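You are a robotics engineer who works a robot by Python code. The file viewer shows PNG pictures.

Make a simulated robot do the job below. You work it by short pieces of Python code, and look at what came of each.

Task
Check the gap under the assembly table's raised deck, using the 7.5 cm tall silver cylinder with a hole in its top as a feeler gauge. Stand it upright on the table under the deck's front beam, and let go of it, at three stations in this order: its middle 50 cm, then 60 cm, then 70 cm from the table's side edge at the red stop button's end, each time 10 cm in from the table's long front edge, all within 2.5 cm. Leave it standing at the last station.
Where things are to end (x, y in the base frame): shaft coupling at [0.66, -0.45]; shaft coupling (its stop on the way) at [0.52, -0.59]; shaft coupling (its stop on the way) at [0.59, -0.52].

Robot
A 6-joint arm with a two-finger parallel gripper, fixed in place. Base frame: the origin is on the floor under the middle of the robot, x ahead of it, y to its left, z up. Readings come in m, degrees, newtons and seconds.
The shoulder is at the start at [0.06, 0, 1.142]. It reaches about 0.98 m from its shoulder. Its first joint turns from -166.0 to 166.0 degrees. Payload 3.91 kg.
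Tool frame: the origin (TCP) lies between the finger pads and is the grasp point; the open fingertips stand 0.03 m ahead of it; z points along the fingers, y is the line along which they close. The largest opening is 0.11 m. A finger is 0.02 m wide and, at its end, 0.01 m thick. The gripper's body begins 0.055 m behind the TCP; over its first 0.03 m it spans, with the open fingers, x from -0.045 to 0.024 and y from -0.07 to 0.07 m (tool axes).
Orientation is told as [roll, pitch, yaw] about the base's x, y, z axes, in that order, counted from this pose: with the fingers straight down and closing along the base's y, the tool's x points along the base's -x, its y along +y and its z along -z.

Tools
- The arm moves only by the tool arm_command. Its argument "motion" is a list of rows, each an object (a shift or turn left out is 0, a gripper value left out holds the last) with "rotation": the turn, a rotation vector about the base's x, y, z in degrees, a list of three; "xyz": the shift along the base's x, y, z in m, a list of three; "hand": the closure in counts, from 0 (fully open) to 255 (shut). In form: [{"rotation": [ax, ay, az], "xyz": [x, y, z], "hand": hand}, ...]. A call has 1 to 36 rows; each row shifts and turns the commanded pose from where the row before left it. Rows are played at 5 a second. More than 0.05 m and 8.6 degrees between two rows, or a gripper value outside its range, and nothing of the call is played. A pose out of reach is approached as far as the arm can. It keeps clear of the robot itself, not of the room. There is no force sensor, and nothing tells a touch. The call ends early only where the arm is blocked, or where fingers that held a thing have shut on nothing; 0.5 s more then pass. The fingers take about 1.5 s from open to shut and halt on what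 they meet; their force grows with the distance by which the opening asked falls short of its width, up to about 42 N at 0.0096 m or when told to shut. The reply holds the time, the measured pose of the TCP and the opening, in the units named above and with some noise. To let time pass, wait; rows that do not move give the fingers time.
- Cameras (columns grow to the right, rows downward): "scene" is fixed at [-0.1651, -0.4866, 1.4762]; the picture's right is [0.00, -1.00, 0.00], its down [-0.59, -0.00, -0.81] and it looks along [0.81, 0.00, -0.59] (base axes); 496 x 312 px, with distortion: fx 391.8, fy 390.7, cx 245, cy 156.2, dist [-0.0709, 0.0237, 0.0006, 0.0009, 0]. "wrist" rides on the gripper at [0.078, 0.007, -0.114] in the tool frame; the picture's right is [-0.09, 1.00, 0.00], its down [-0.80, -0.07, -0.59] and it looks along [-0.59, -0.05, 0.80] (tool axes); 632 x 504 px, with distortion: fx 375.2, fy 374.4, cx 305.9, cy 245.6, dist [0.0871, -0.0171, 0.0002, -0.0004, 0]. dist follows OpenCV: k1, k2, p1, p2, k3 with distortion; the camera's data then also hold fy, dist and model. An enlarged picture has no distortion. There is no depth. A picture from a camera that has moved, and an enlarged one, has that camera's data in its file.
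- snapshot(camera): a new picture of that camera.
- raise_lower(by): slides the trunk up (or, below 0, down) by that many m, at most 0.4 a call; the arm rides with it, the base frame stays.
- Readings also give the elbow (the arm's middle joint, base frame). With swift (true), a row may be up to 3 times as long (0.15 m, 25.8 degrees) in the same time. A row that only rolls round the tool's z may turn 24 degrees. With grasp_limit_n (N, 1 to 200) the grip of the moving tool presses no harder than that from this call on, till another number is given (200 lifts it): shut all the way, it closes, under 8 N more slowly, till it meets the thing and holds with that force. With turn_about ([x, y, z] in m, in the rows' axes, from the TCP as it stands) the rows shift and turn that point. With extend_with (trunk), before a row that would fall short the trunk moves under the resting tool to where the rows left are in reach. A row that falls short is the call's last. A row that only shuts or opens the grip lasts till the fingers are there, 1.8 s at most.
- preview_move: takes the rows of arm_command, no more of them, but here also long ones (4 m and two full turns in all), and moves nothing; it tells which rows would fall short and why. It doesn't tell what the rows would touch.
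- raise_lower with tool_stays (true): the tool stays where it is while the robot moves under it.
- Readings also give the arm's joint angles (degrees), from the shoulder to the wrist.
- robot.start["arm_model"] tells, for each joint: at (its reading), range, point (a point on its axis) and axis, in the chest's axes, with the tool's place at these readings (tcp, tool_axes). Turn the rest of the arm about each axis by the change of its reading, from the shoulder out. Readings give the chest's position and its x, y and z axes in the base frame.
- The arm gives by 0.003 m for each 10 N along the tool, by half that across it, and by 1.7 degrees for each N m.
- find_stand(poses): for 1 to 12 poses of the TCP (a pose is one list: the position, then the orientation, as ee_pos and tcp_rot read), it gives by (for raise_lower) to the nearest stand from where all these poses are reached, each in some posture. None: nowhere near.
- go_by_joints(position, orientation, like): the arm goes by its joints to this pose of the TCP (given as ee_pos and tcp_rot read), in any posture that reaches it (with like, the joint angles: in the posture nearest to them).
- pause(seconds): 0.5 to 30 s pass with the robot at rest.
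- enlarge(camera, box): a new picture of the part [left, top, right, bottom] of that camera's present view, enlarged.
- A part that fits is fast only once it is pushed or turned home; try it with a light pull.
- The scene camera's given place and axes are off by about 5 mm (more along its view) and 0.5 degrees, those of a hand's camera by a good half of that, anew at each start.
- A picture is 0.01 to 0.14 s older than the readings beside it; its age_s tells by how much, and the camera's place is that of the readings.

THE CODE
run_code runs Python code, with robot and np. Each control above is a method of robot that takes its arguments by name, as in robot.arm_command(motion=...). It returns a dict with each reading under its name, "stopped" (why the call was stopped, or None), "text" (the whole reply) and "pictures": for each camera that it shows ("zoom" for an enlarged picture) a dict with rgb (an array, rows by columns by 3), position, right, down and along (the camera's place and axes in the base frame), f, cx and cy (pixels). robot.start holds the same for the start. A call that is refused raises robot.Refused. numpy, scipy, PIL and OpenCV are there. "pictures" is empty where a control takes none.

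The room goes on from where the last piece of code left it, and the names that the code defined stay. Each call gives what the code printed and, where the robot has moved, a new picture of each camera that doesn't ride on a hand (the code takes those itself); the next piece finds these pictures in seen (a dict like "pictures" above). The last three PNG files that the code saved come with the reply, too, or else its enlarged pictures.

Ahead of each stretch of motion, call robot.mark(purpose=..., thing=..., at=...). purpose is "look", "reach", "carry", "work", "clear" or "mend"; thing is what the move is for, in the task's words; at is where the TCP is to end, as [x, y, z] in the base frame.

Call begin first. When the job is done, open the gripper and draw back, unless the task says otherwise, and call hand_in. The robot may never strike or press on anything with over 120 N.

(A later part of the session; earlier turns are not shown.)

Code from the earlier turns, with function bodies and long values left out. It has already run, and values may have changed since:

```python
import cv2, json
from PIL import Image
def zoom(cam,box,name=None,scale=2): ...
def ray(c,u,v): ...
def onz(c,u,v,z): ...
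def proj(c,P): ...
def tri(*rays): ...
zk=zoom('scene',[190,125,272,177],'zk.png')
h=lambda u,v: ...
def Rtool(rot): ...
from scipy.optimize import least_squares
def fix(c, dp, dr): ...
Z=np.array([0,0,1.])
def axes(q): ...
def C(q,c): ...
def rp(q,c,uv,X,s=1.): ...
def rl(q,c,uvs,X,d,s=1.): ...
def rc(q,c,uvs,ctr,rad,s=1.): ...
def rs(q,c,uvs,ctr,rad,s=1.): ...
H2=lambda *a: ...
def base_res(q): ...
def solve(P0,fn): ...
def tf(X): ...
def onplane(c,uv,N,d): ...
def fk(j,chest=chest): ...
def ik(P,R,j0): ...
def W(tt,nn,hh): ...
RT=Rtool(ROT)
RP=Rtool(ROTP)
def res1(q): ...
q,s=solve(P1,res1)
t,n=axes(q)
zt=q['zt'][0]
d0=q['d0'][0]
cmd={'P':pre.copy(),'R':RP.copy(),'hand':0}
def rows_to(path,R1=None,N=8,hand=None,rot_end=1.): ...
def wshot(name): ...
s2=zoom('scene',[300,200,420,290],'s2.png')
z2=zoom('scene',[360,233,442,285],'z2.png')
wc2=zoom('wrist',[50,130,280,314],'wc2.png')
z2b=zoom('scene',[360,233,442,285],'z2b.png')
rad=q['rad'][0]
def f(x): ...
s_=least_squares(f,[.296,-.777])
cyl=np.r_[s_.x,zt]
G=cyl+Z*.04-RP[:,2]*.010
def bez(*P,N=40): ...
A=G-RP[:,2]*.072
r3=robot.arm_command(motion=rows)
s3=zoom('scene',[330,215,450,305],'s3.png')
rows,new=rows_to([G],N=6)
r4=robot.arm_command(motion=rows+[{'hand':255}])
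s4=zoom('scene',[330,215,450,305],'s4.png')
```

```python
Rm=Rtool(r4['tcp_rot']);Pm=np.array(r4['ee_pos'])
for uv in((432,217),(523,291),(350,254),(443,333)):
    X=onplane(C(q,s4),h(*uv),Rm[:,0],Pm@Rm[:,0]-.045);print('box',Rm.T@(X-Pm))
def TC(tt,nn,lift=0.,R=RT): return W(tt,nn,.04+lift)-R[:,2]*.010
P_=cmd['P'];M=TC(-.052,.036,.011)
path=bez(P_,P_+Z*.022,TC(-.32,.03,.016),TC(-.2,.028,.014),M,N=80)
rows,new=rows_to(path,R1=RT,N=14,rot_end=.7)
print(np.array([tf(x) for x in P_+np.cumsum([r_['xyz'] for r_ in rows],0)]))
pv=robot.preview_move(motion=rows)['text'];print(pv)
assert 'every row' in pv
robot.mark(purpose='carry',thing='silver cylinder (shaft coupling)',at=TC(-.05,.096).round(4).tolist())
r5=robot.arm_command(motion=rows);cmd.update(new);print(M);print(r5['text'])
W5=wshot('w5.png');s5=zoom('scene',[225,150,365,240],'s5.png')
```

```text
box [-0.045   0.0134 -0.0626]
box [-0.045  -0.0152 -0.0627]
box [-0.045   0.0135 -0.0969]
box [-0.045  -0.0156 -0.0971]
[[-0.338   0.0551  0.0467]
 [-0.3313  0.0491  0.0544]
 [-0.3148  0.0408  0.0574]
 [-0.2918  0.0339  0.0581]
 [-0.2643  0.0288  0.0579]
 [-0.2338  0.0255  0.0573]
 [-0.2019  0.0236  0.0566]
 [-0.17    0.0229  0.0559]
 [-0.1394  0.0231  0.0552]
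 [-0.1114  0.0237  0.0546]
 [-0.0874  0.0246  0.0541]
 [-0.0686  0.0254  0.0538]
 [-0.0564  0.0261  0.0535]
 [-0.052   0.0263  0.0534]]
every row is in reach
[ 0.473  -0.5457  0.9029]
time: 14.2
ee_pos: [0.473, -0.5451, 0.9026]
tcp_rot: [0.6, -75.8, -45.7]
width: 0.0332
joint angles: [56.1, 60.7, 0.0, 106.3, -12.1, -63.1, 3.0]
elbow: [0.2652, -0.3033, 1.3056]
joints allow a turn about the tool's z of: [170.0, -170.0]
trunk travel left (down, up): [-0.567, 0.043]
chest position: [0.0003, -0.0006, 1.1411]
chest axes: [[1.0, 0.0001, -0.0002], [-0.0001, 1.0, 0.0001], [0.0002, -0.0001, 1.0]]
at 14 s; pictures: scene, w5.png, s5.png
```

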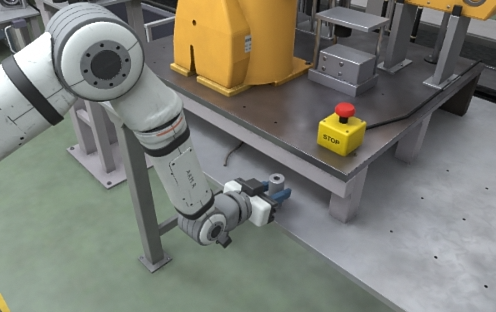

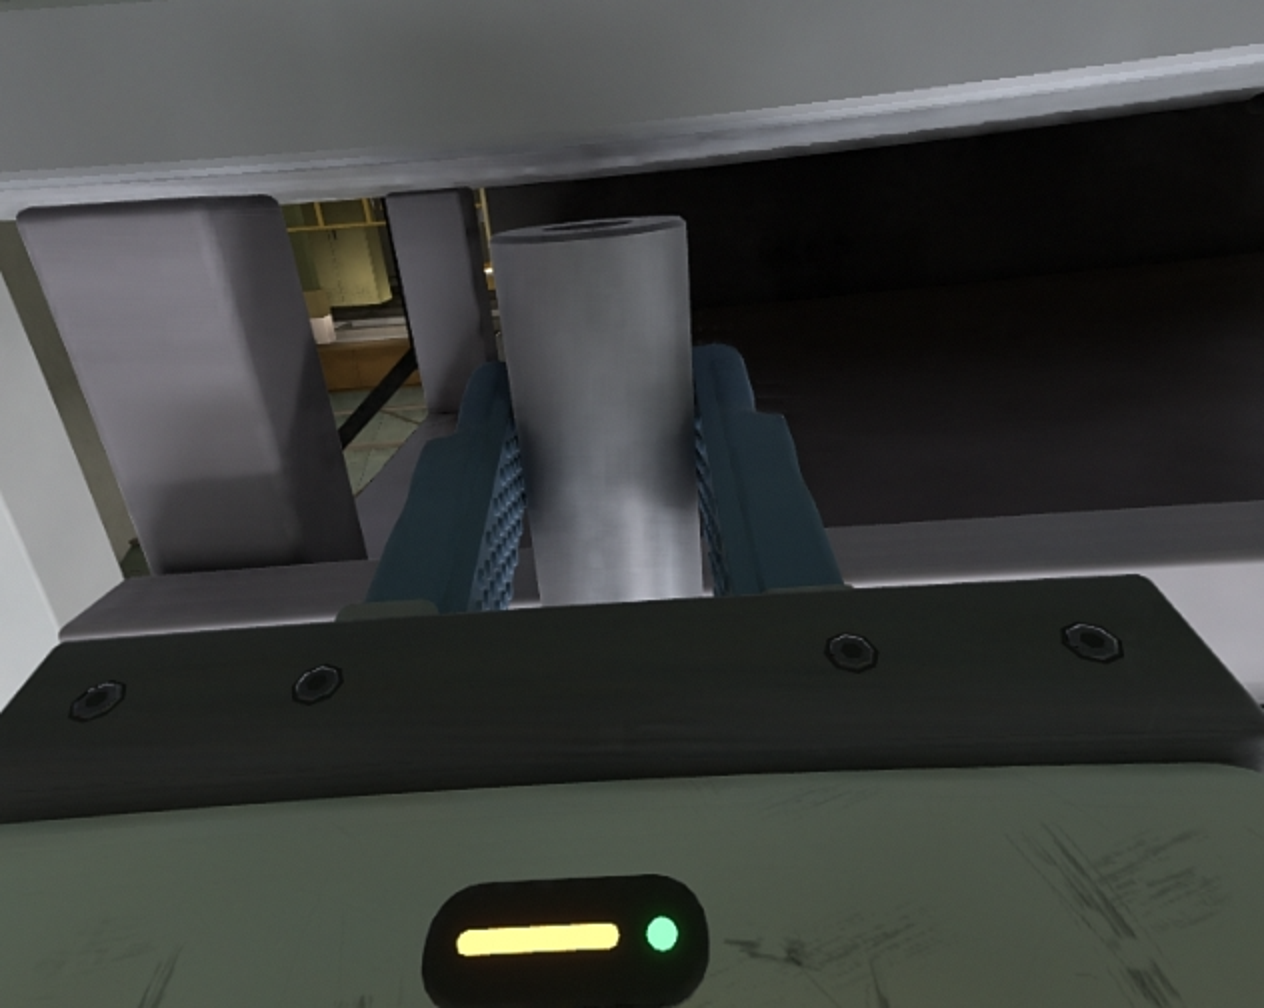

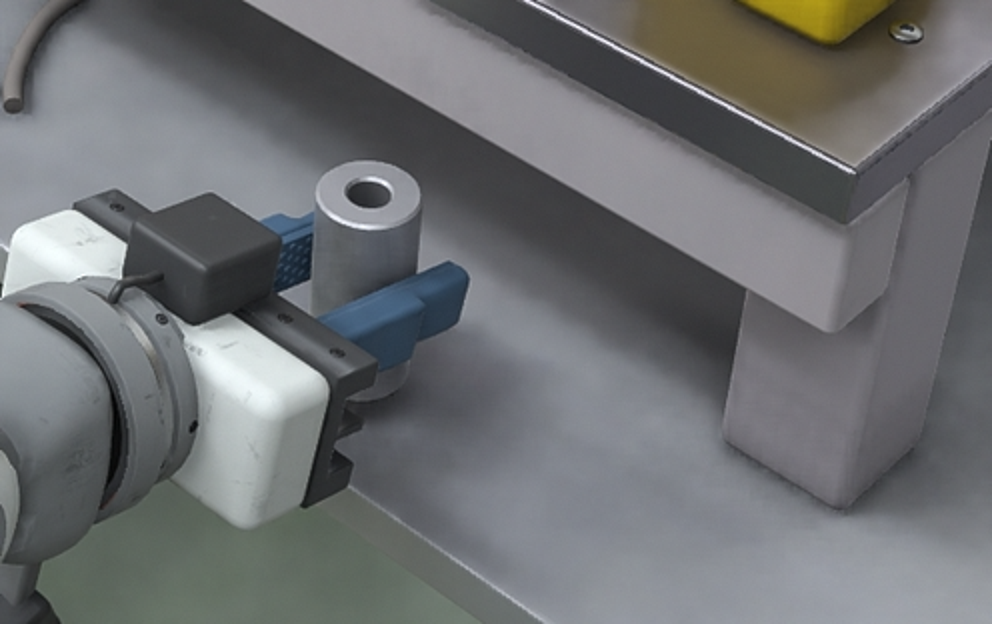

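```python
c5=C(q,W5)
bf=[tf(onplane(c5,h(*uv),n,d0+q['beam'][0])) for uv in((1255,560),(900,580),(200,629))];print(bf)
print('top',tf(onz(C(q,s5),*h(368,192),zt+.075+.011)))
print('bottom pred',proj(c5,np.array(r5['ee_pos'])+RT[:,2]*.01-Z*.0394)*2+.5)
assert min(b[2] for b in bf)>.096
S1=TC(-.05,.096,-.0007)
rows,new=rows_to(bez(cmd['P'],TC(-.05,.09,.010),TC(-.05,.096,.010),S1),N=8)
print(np.array([tf(x) for x in cmd['P']+np.cumsum([r_['xyz'] for r_ in rows],0)]))
robot.mark(purpose='carry',thing='silver cylinder (shaft coupling)',at=S1.round(4).tolist())
r6=robot.arm_command(motion=rows);cmd.update(new);print(S1);print(r6['text'])
W6=wshot('w6.png');s6=zoom('scene',[225,140,345,216],'s6.png')
```

```text
[array([0.0938, 0.0658, 0.1029]), array([0.0145, 0.0658, 0.103 ]), array([-0.164 ,  0.0658,  0.1034])]
top [-0.0522  0.0345  0.086 ]
bottom pred [[593.9905 222.0213]]
[[-0.0519  0.0291  0.0534]
 [-0.0516  0.0366  0.0532]
 [-0.0512  0.0471  0.053 ]
 [-0.0508  0.0591  0.0526]
 [-0.0504  0.0712  0.0519]
 [-0.0501  0.0815  0.0499]
 [-0.05    0.0861  0.0445]
 [-0.05    0.0863  0.0417]]
[ 0.5169 -0.5867  0.8912]
time: 16.1
ee_pos: [0.5162, -0.587, 0.8915]
tcp_rot: [0.6, -76.2, -45.6]
width: 0.0332
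joint angles: [54.7, 65.5, 0.0, 93.6, -11.5, -55.4, 4.4]
elbow: [0.2798, -0.3126, 1.2701]
joints allow a turn about the tool's z of: [160.0, -170.0]
trunk travel left (down, up): [-0.567, 0.043]
chest position: [0.0001, -0.0004, 1.1411]
chest axes: [[1.0, 0.0001, -0.0001], [-0.0001, 1.0, -0.0001], [0.0001, 0.0001, 1.0]]
at 16 s; pictures: scene, w6.png, s6.png
```

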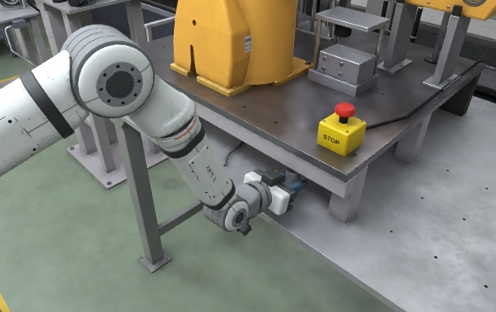

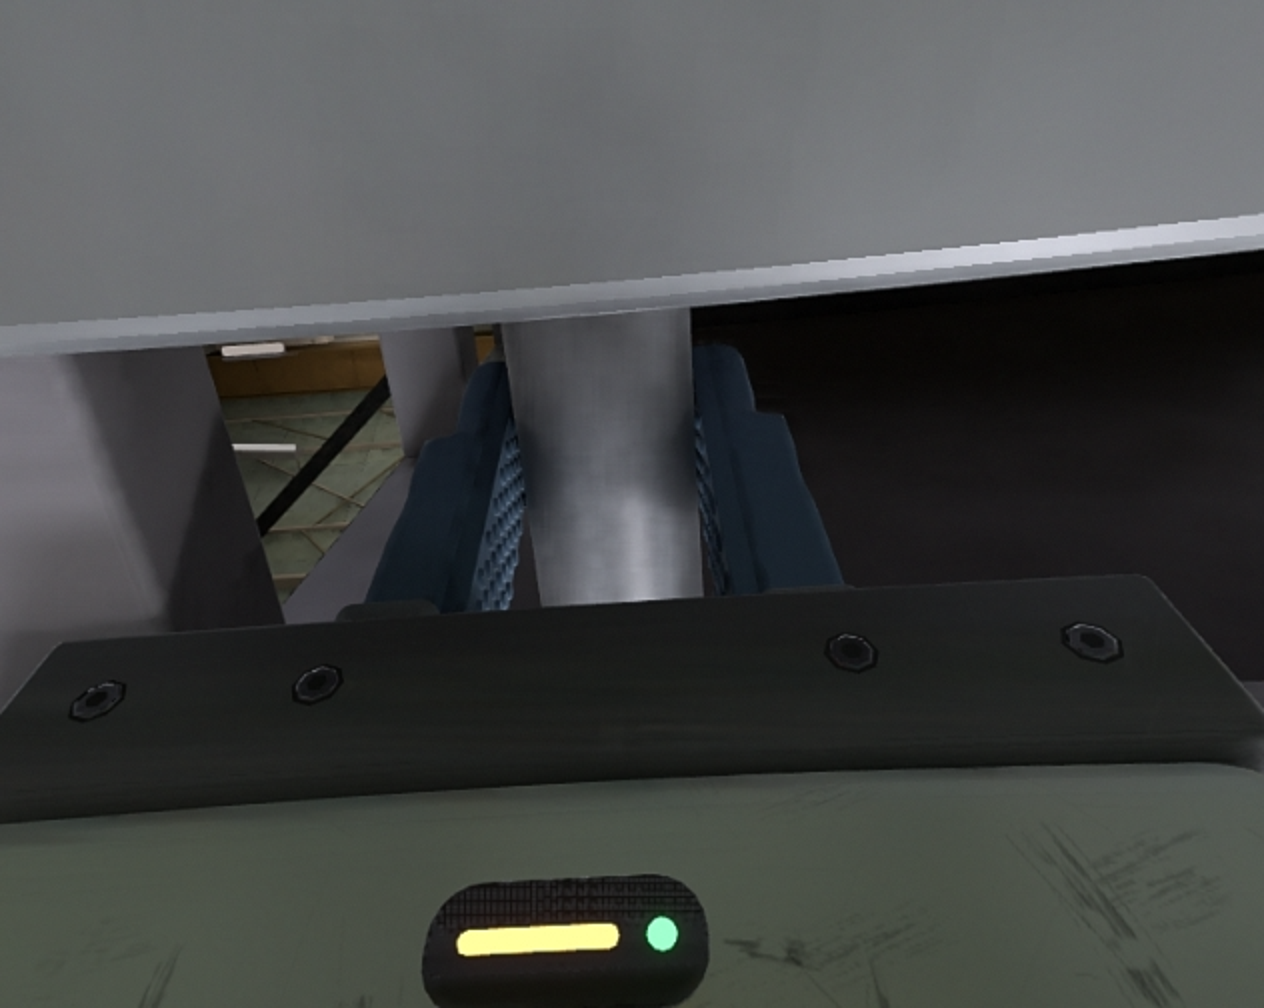

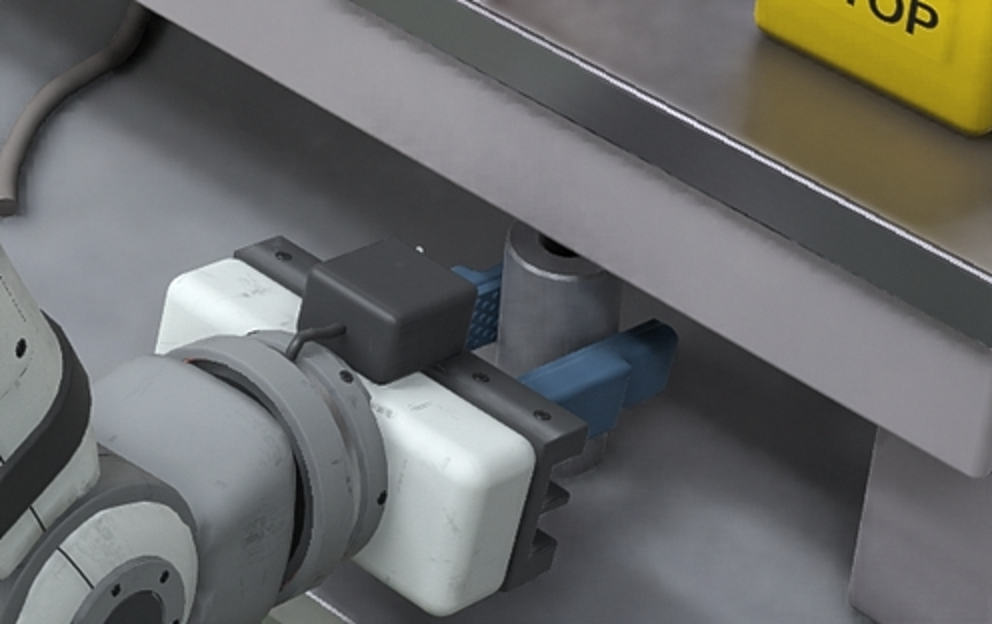

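```python
robot.mark(purpose='clear',thing='silver cylinder (shaft coupling)',at=S1.round(4).tolist())
r7=robot.arm_command(motion=[{'hand':60}]);cmd['hand']=60
r7=robot.pause(seconds=1.2);print(r7['text'])
W7=wshot('w7.png');s7=zoom('scene',[250,155,332,207],'s7.png')
def overlay(c,ctr,name,sc=2):
    im=cv2.resize(c['rgb'],None,fx=sc,fy=sc,interpolation=cv2.INTER_CUBIC)
    im=(255*(im/255.)**.7).astype(np.uint8)
    a=np.linspace(0,2*np.pi,24,endpoint=False)
    for hh in(0,.075):
        for u,v in proj(C(q,c),ctr+np.stack([rad*np.cos(a),rad*np.sin(a),0*a+hh],1))*sc+(sc-1)/2: cv2.circle(im,(int(round(u)),int(round(v))),1,(255,0,0),-1)
    Image.fromarray(im).save(name)
overlay(s7,W(-.05,.096,0),'s7.png');print(W(-.05,.096,0))
```

```text
time: 18.2
ee_pos: [0.5164, -0.5866, 0.8913]
tcp_rot: [0.4, -76.2, -45.4]
width: 0.0838
joint angles: [54.8, 65.6, 0.0, 93.6, -11.6, -55.6, 4.3]
elbow: [0.2797, -0.3114, 1.27]
trunk travel left (down, up): [-0.567, 0.043]
chest position: [0.0001, -0.0006, 1.1411]
chest axes: [[1.0, 0.0001, -0.0001], [-0.0001, 1.0, 0.0], [0.0001, 0.0, 1.0]]
[ 0.5238 -0.5936  0.8495]
at 18 s; pictures: scene, w7.png, s7.png
```

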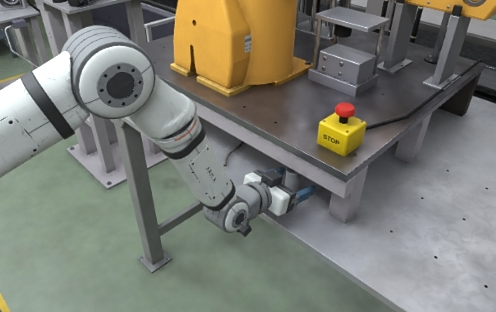

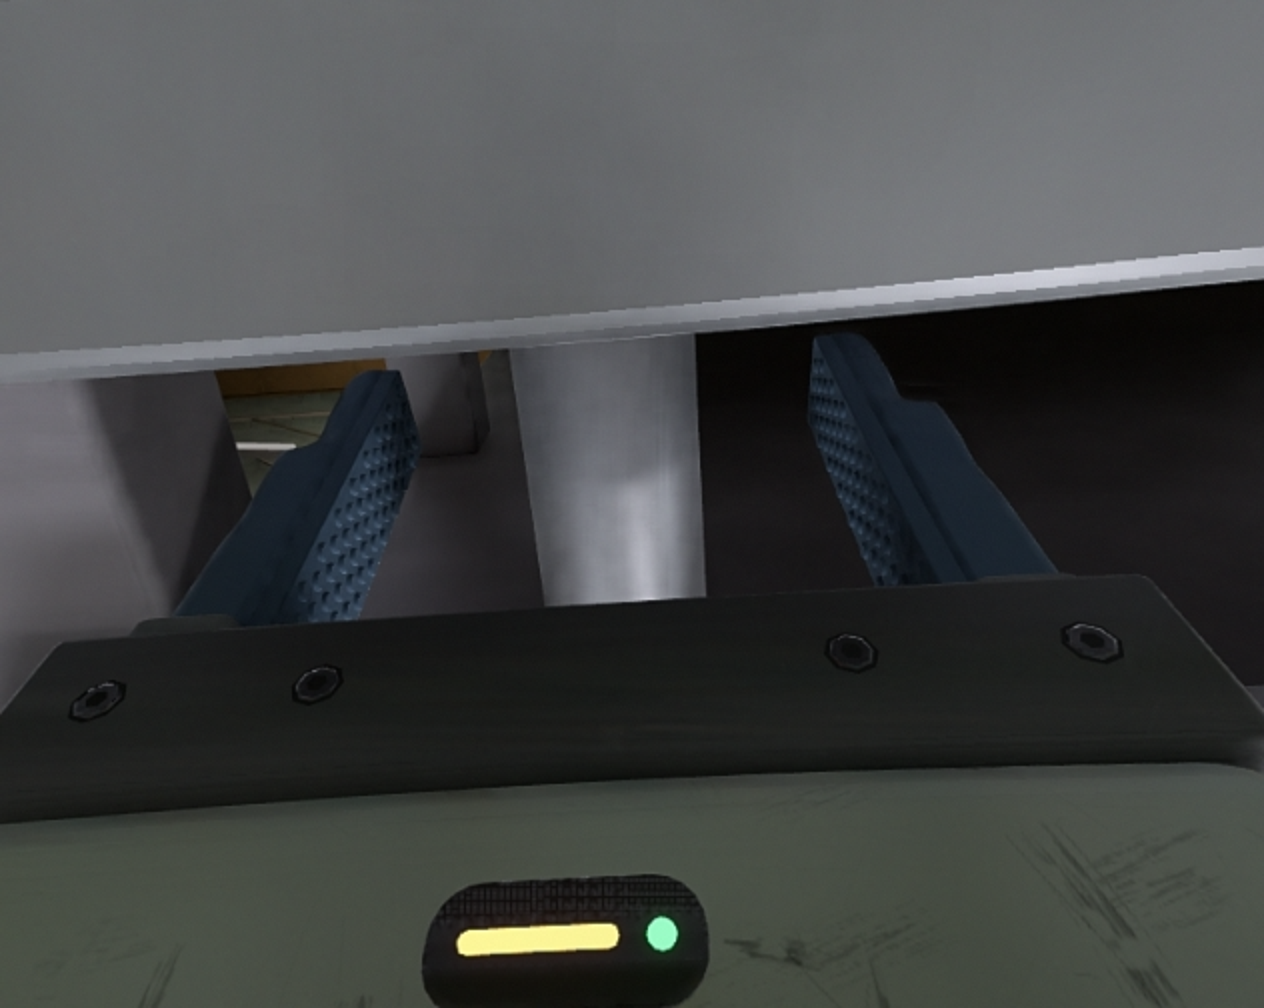

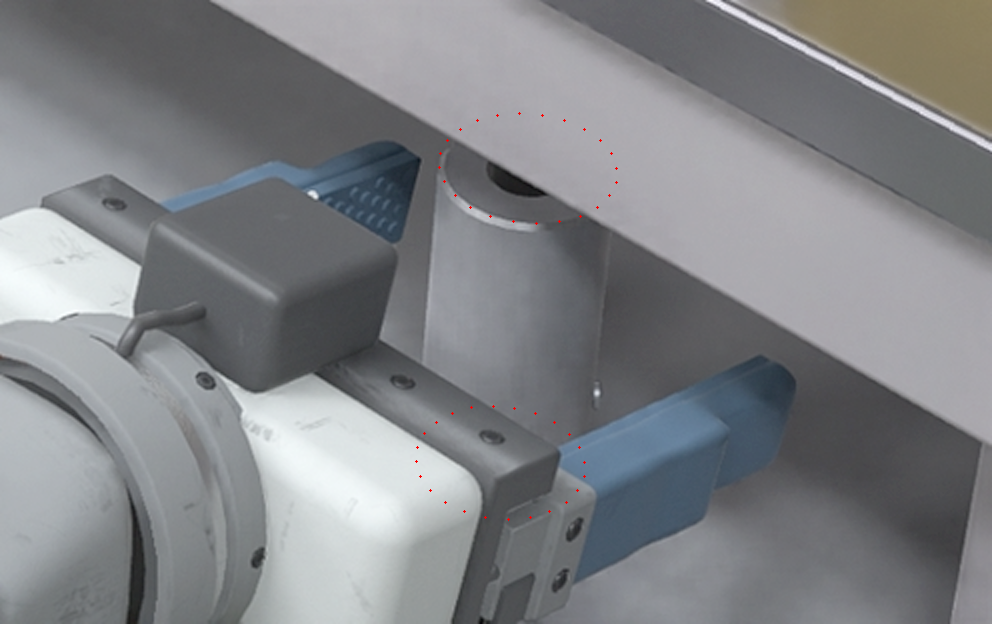

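```python
def hop(S):
    robot.mark(purpose='reach',thing='silver cylinder (shaft coupling)',at=cmd['P'].round(4).tolist())
    g=robot.arm_command(motion=[{'hand':255}]);cmd['hand']=255;print('grip',g['width'],g['ee_pos'])
    assert .029<g['width']<.037
    P_=cmd['P']
    rows,new=rows_to(bez(P_,P_+Z*.012,S+Z*.012,S,N=100),N=10)
    robot.mark(purpose='carry',thing='silver cylinder (shaft coupling)',at=S.round(4).tolist())
    r_=robot.arm_command(motion=rows);cmd.update(new);print(S);print(r_['text']);return r_
S2=TC(.05,.096,-.001)
r8=hop(S2)
W8=wshot('w8.png');s8=zoom('scene',[210,130,300,187]);overlay(s8,W(.05,.096,0),'s8.png');print(W(.05,.096,0))
```

```text
grip 0.0334 [0.5154, -0.5861, 0.8905]
[ 0.5876 -0.5159  0.8909]
time: 21.7
ee_pos: [0.5879, -0.5162, 0.8907]
tcp_rot: [0.4, -76.0, -45.4]
width: 0.0334
joint angles: [44.1, 65.1, 0.0, 95.3, 1.0, -56.4, -0.3]
elbow: [0.3315, -0.2637, 1.2772]
joints allow a turn about the tool's z of: [170.0, -170.0]
trunk travel left (down, up): [-0.567, 0.043]
chest position: [0.0002, -0.0007, 1.1411]
chest axes: [[1.0, 0.0, -0.0002], [0.0, 1.0, 0.0002], [0.0002, -0.0002, 1.0]]
[ 0.5944 -0.5228  0.8495]
at 22 s; pictures: scene, w8.png, s8.png
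```

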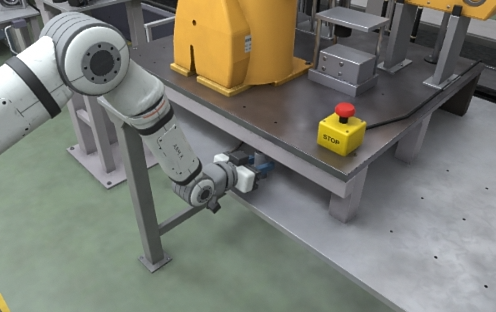

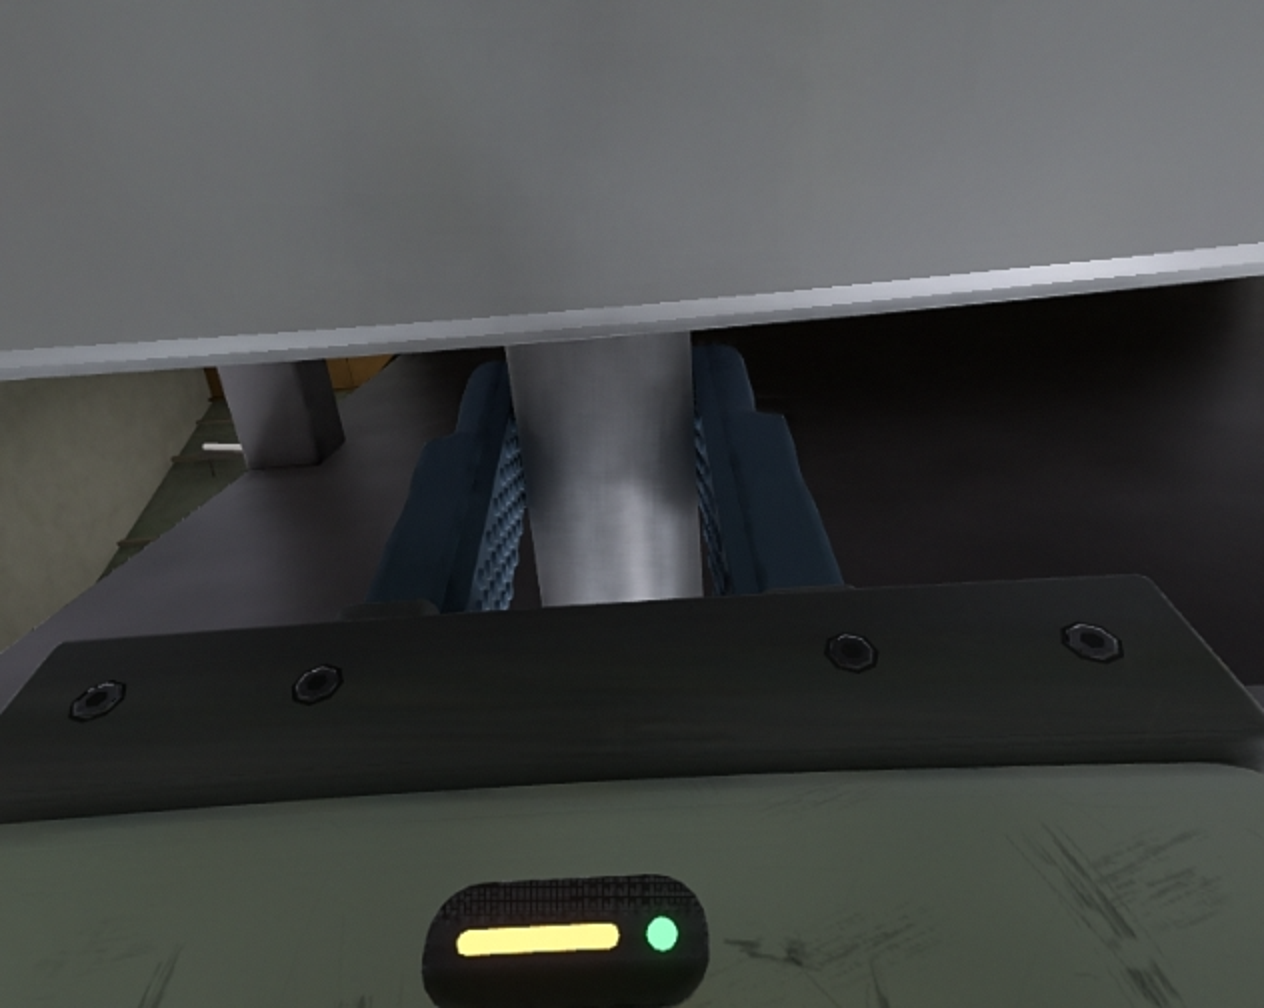

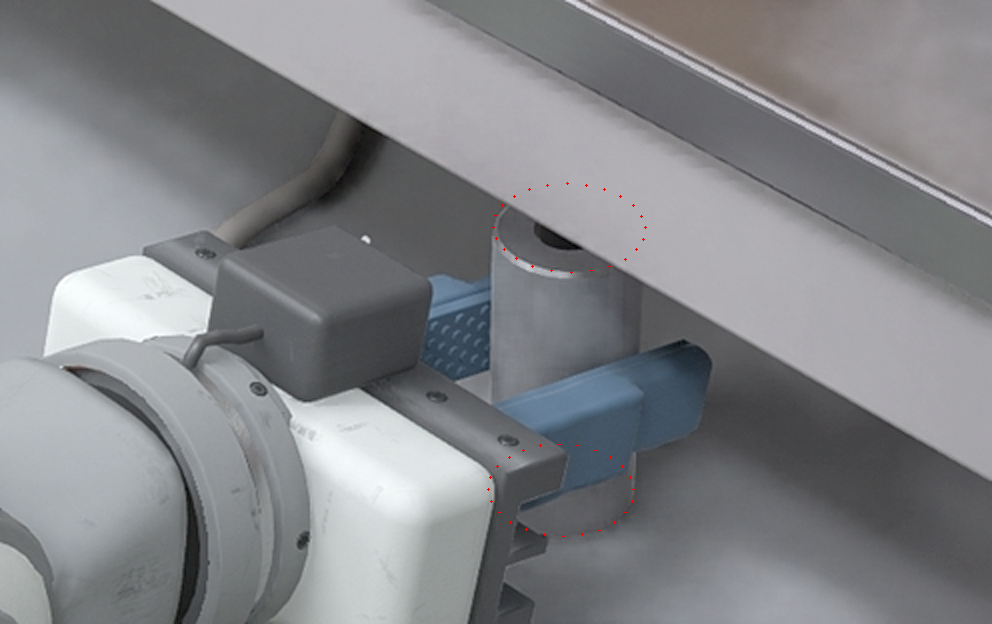

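```python
robot.mark(purpose='clear',thing='silver cylinder (shaft coupling)',at=S2.round(4).tolist())
robot.arm_command(motion=[{'hand':60}]);cmd['hand']=60
r9=robot.pause(seconds=1.2);print(r9['text'])
W9=wshot('w9.png');s9=zoom('scene',[210,130,300,187]);overlay(s9,W(.05,.096,0),'s9.png')
cab=np.array([tf(onz(C(q,zk),*h(*uv),zt+.0035))[:2] for uv in ((424,483),(424,445),(432,405),(455,360),(490,320),(540,285),(590,255),(620,195))])
cab=np.concatenate([np.linspace(a,b,20) for a,b in zip(cab[:-1],cab[1:])])
for tt,nn in((.15,.096),(.15,.1),(.144,.098),(.142,.098),(.14,.098)):
    print(tt,nn,'clear of cable',(np.linalg.norm(cab-[tt,nn],axis=1).min()-rad-.0037).round(4),'from given',np.linalg.norm(W(tt,nn,0)[:2]-[.66,-.45]).round(4))
overlay(zk,W(.143,.098,0),'plan3.png')
```

```text
time: 24.0
ee_pos: [0.5876, -0.5162, 0.8904]
tcp_rot: [0.4, -76.0, -45.4]
width: 0.0838
joint angles: [44.1, 65.1, 0.0, 95.3, 1.0, -56.4, -0.2]
elbow: [0.3315, -0.2637, 1.2772]
trunk travel left (down, up): [-0.567, 0.043]
chest position: [0.0002, -0.0006, 1.1411]
chest axes: [[1.0, 0.0, -0.0002], [0.0, 1.0, 0.0], [0.0002, 0.0, 1.0]]
0.15 0.096 clear of cable -0.002 from given 0.0055
0.15 0.1 clear of cable -0.0003 from given 0.0093
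0.144 0.098 clear of cable 0.0042 from given 0.008
0.142 0.098 clear of cable 0.0059 from given 0.0091
0.14 0.098 clear of cable 0.0076 from given 0.0105
at 24 s; pictures: scene, w9.png, s9.png, plan3.png
```

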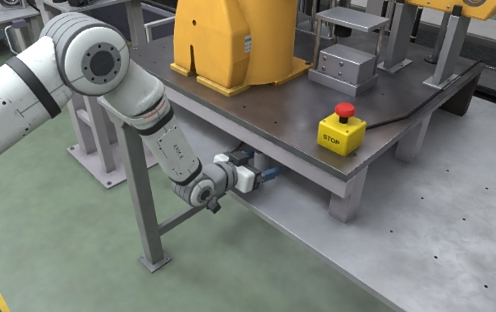

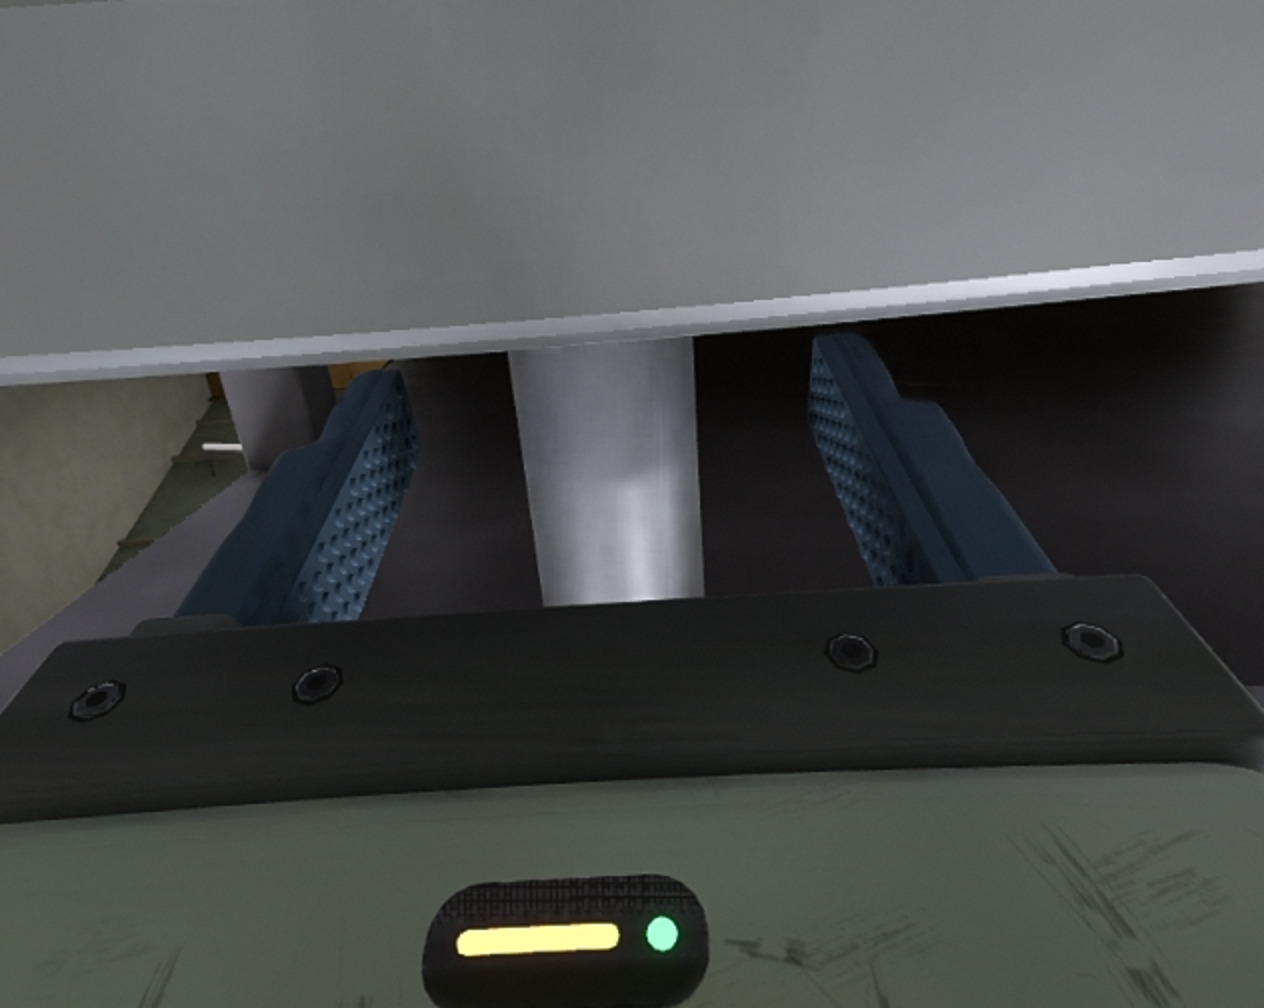

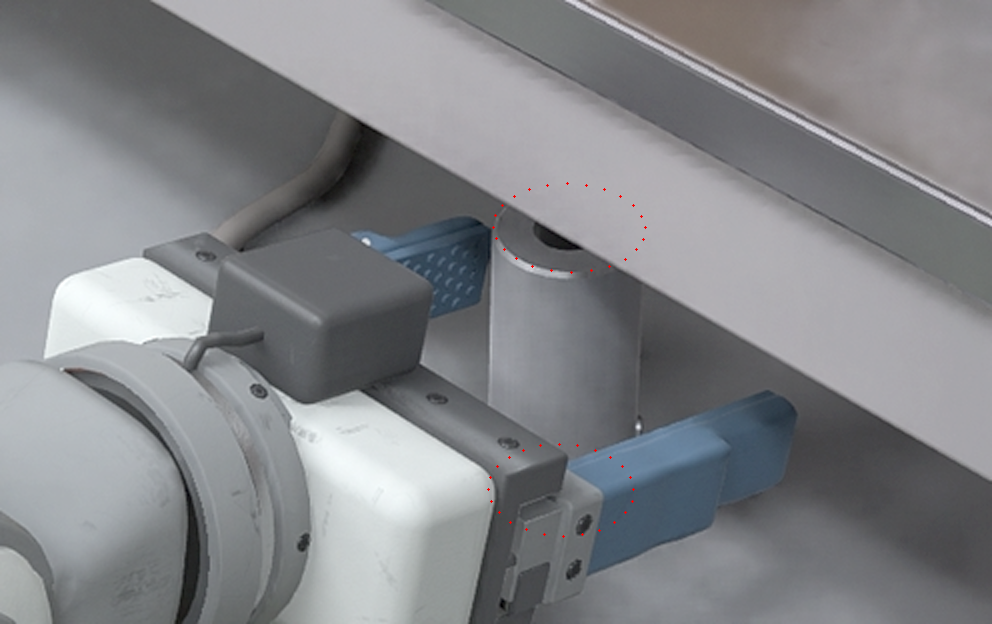

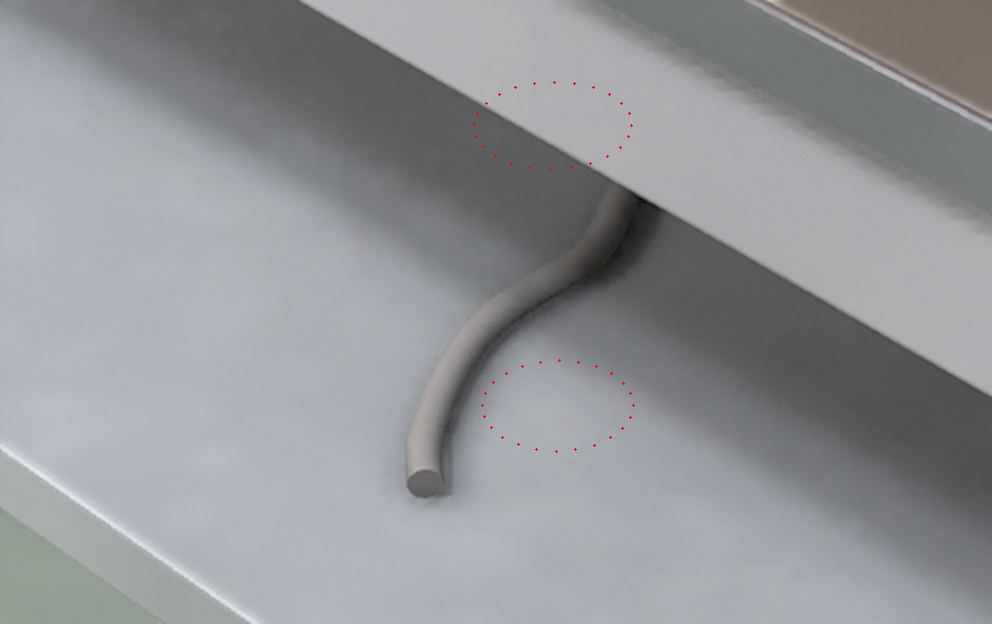

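```python
S3=TC(.142,.098,-.0014)
r10=hop(S3)
W10=wshot('w10.png');s10=zoom('scene',[190,120,280,177]);overlay(s10,W(.142,.098,0),'s10.png');print(W(.142,.098,0))
```

```text
grip 0.0334 [0.5869, -0.5166, 0.8898]
[ 0.654  -0.4522  0.8905]
time: 27.8
ee_pos: [0.6543, -0.452, 0.8913]
tcp_rot: [0.3, -76.1, -45.3]
width: 0.0334
joint angles: [34.5, 65.8, 0.0, 93.0, 12.4, -55.2, -4.5]
elbow: [0.3718, -0.2155, 1.2697]
joints allow a turn about the tool's z of: [170.0, -160.0]
trunk travel left (down, up): [-0.567, 0.043]
chest position: [0.0003, -0.0006, 1.1411]
chest axes: [[1.0, 0.0, -0.0003], [0.0, 1.0, 0.0001], [0.0003, -0.0001, 1.0]]
[ 0.6609 -0.4591  0.8495]
at 28 s; pictures: scene, w10.png, s10.png
```

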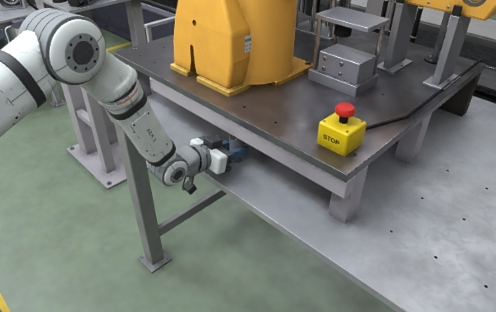

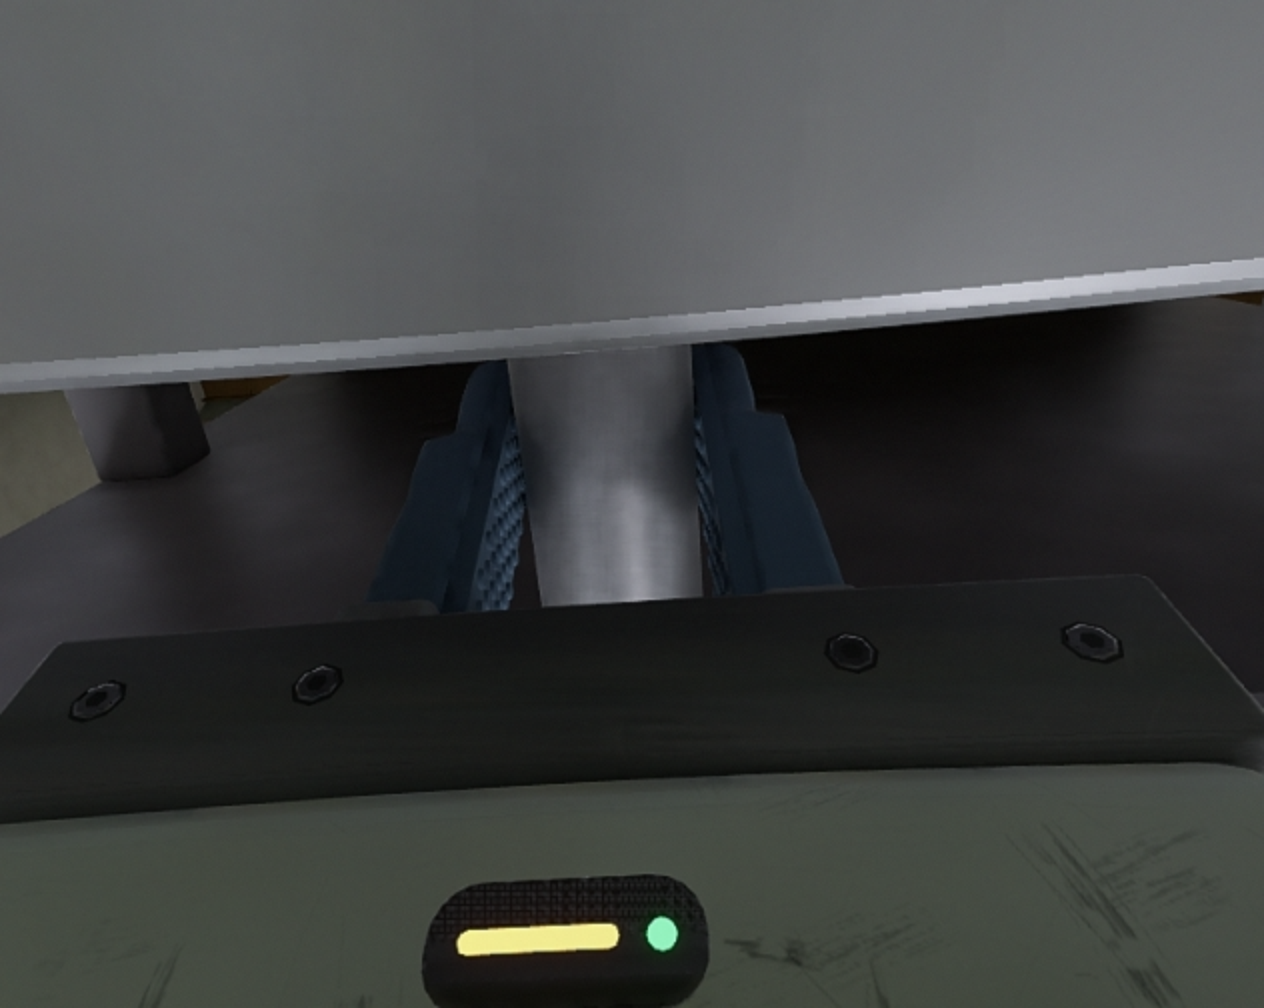

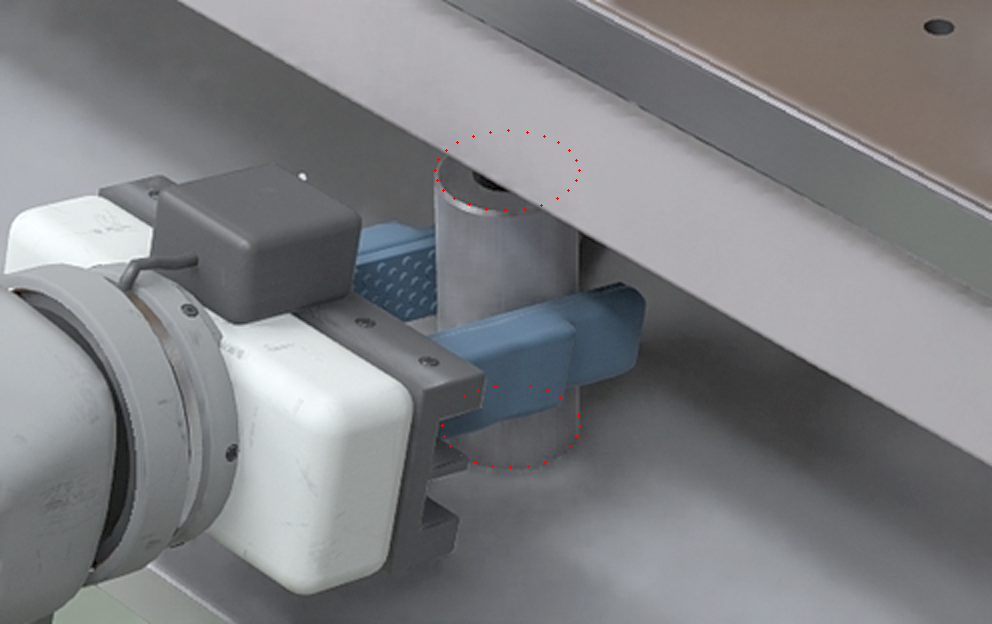

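```python
E=cmd['P']-RT[:,2]*.19
rows,new=rows_to([E],N=9)
robot.mark(purpose='clear',thing='silver cylinder (shaft coupling)',at=E.round(4).tolist())
r11=robot.arm_command(motion=[{'hand':0}]+rows);cmd.update(new);cmd['hand']=0;print(r11['text'])
W11=wshot('w11.png');overlay(W11,W(.142,.098,0),'w11.png')
s11=zoom('scene',[190,125,272,177]);overlay(s11,W(.142,.098,0),'s11.png')
```

```text
time: 31.3
ee_pos: [0.5244, -0.321, 0.9364]
tcp_rot: [0.2, -76.1, -45.2]
width: 0.11
joint angles: [29.2, 52.3, 0.0, 128.7, 15.7, -77.0, 0.4]
elbow: [0.3552, -0.1654, 1.3579]
joints allow a turn about the tool's z of: [170.0, -170.0]
trunk travel left (down, up): [-0.567, 0.043]
chest position: [0.0002, -0.0005, 1.1411]
chest axes: [[1.0, 0.0, -0.0002], [0.0, 1.0, 0.0], [0.0002, 0.0, 1.0]]
at 31 s; pictures: scene, w11.png, s11.png
```

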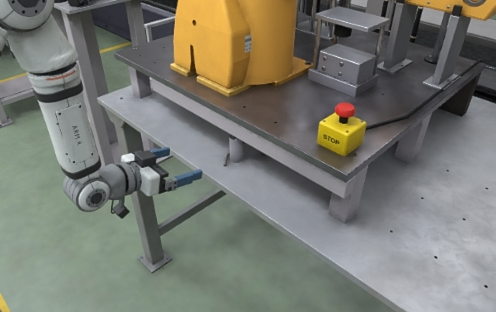

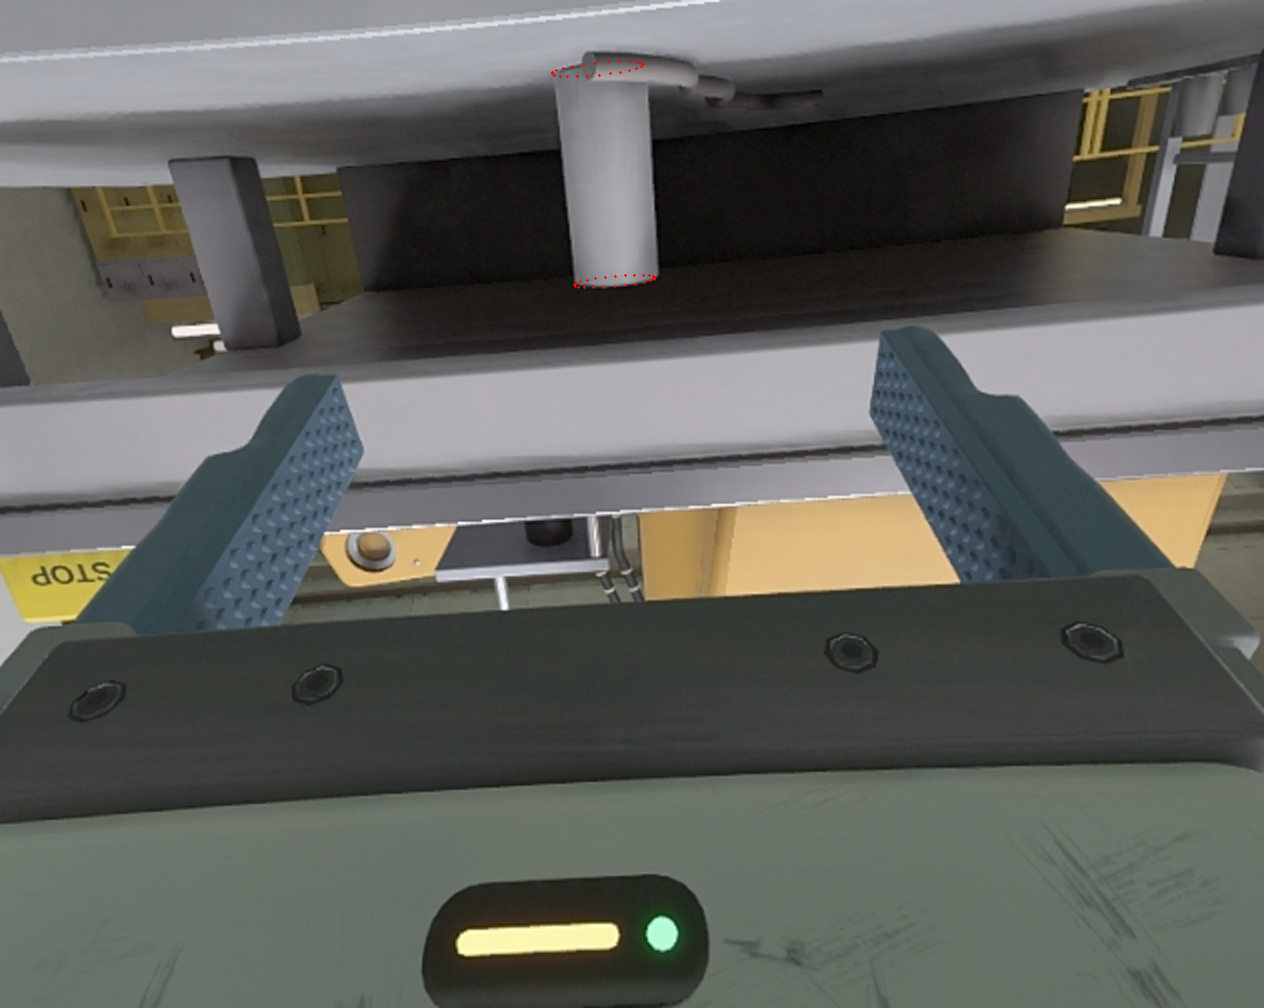

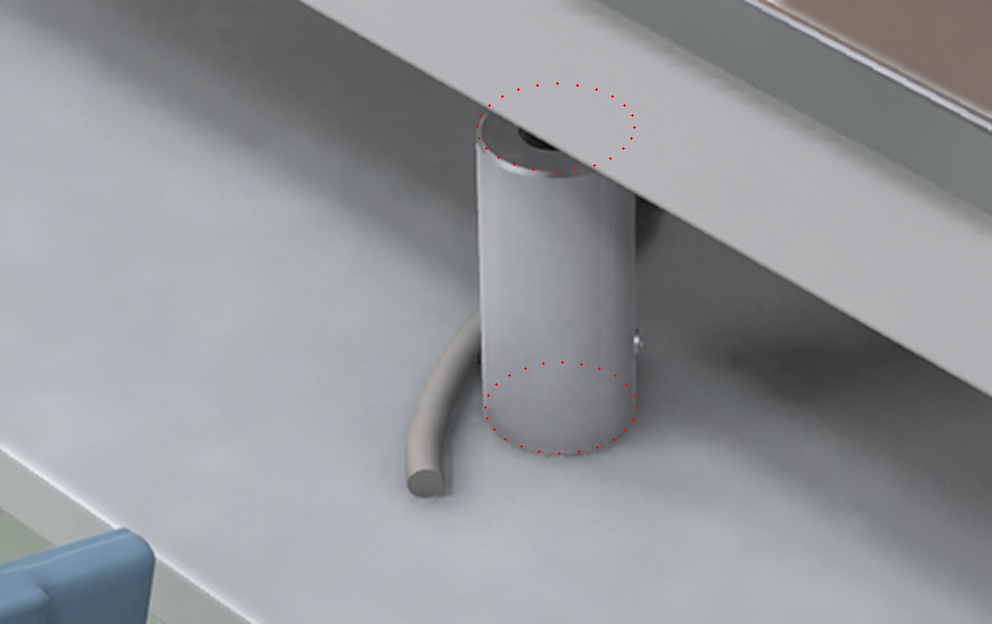

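Request:
hand_in()

```text
Handed in.
```

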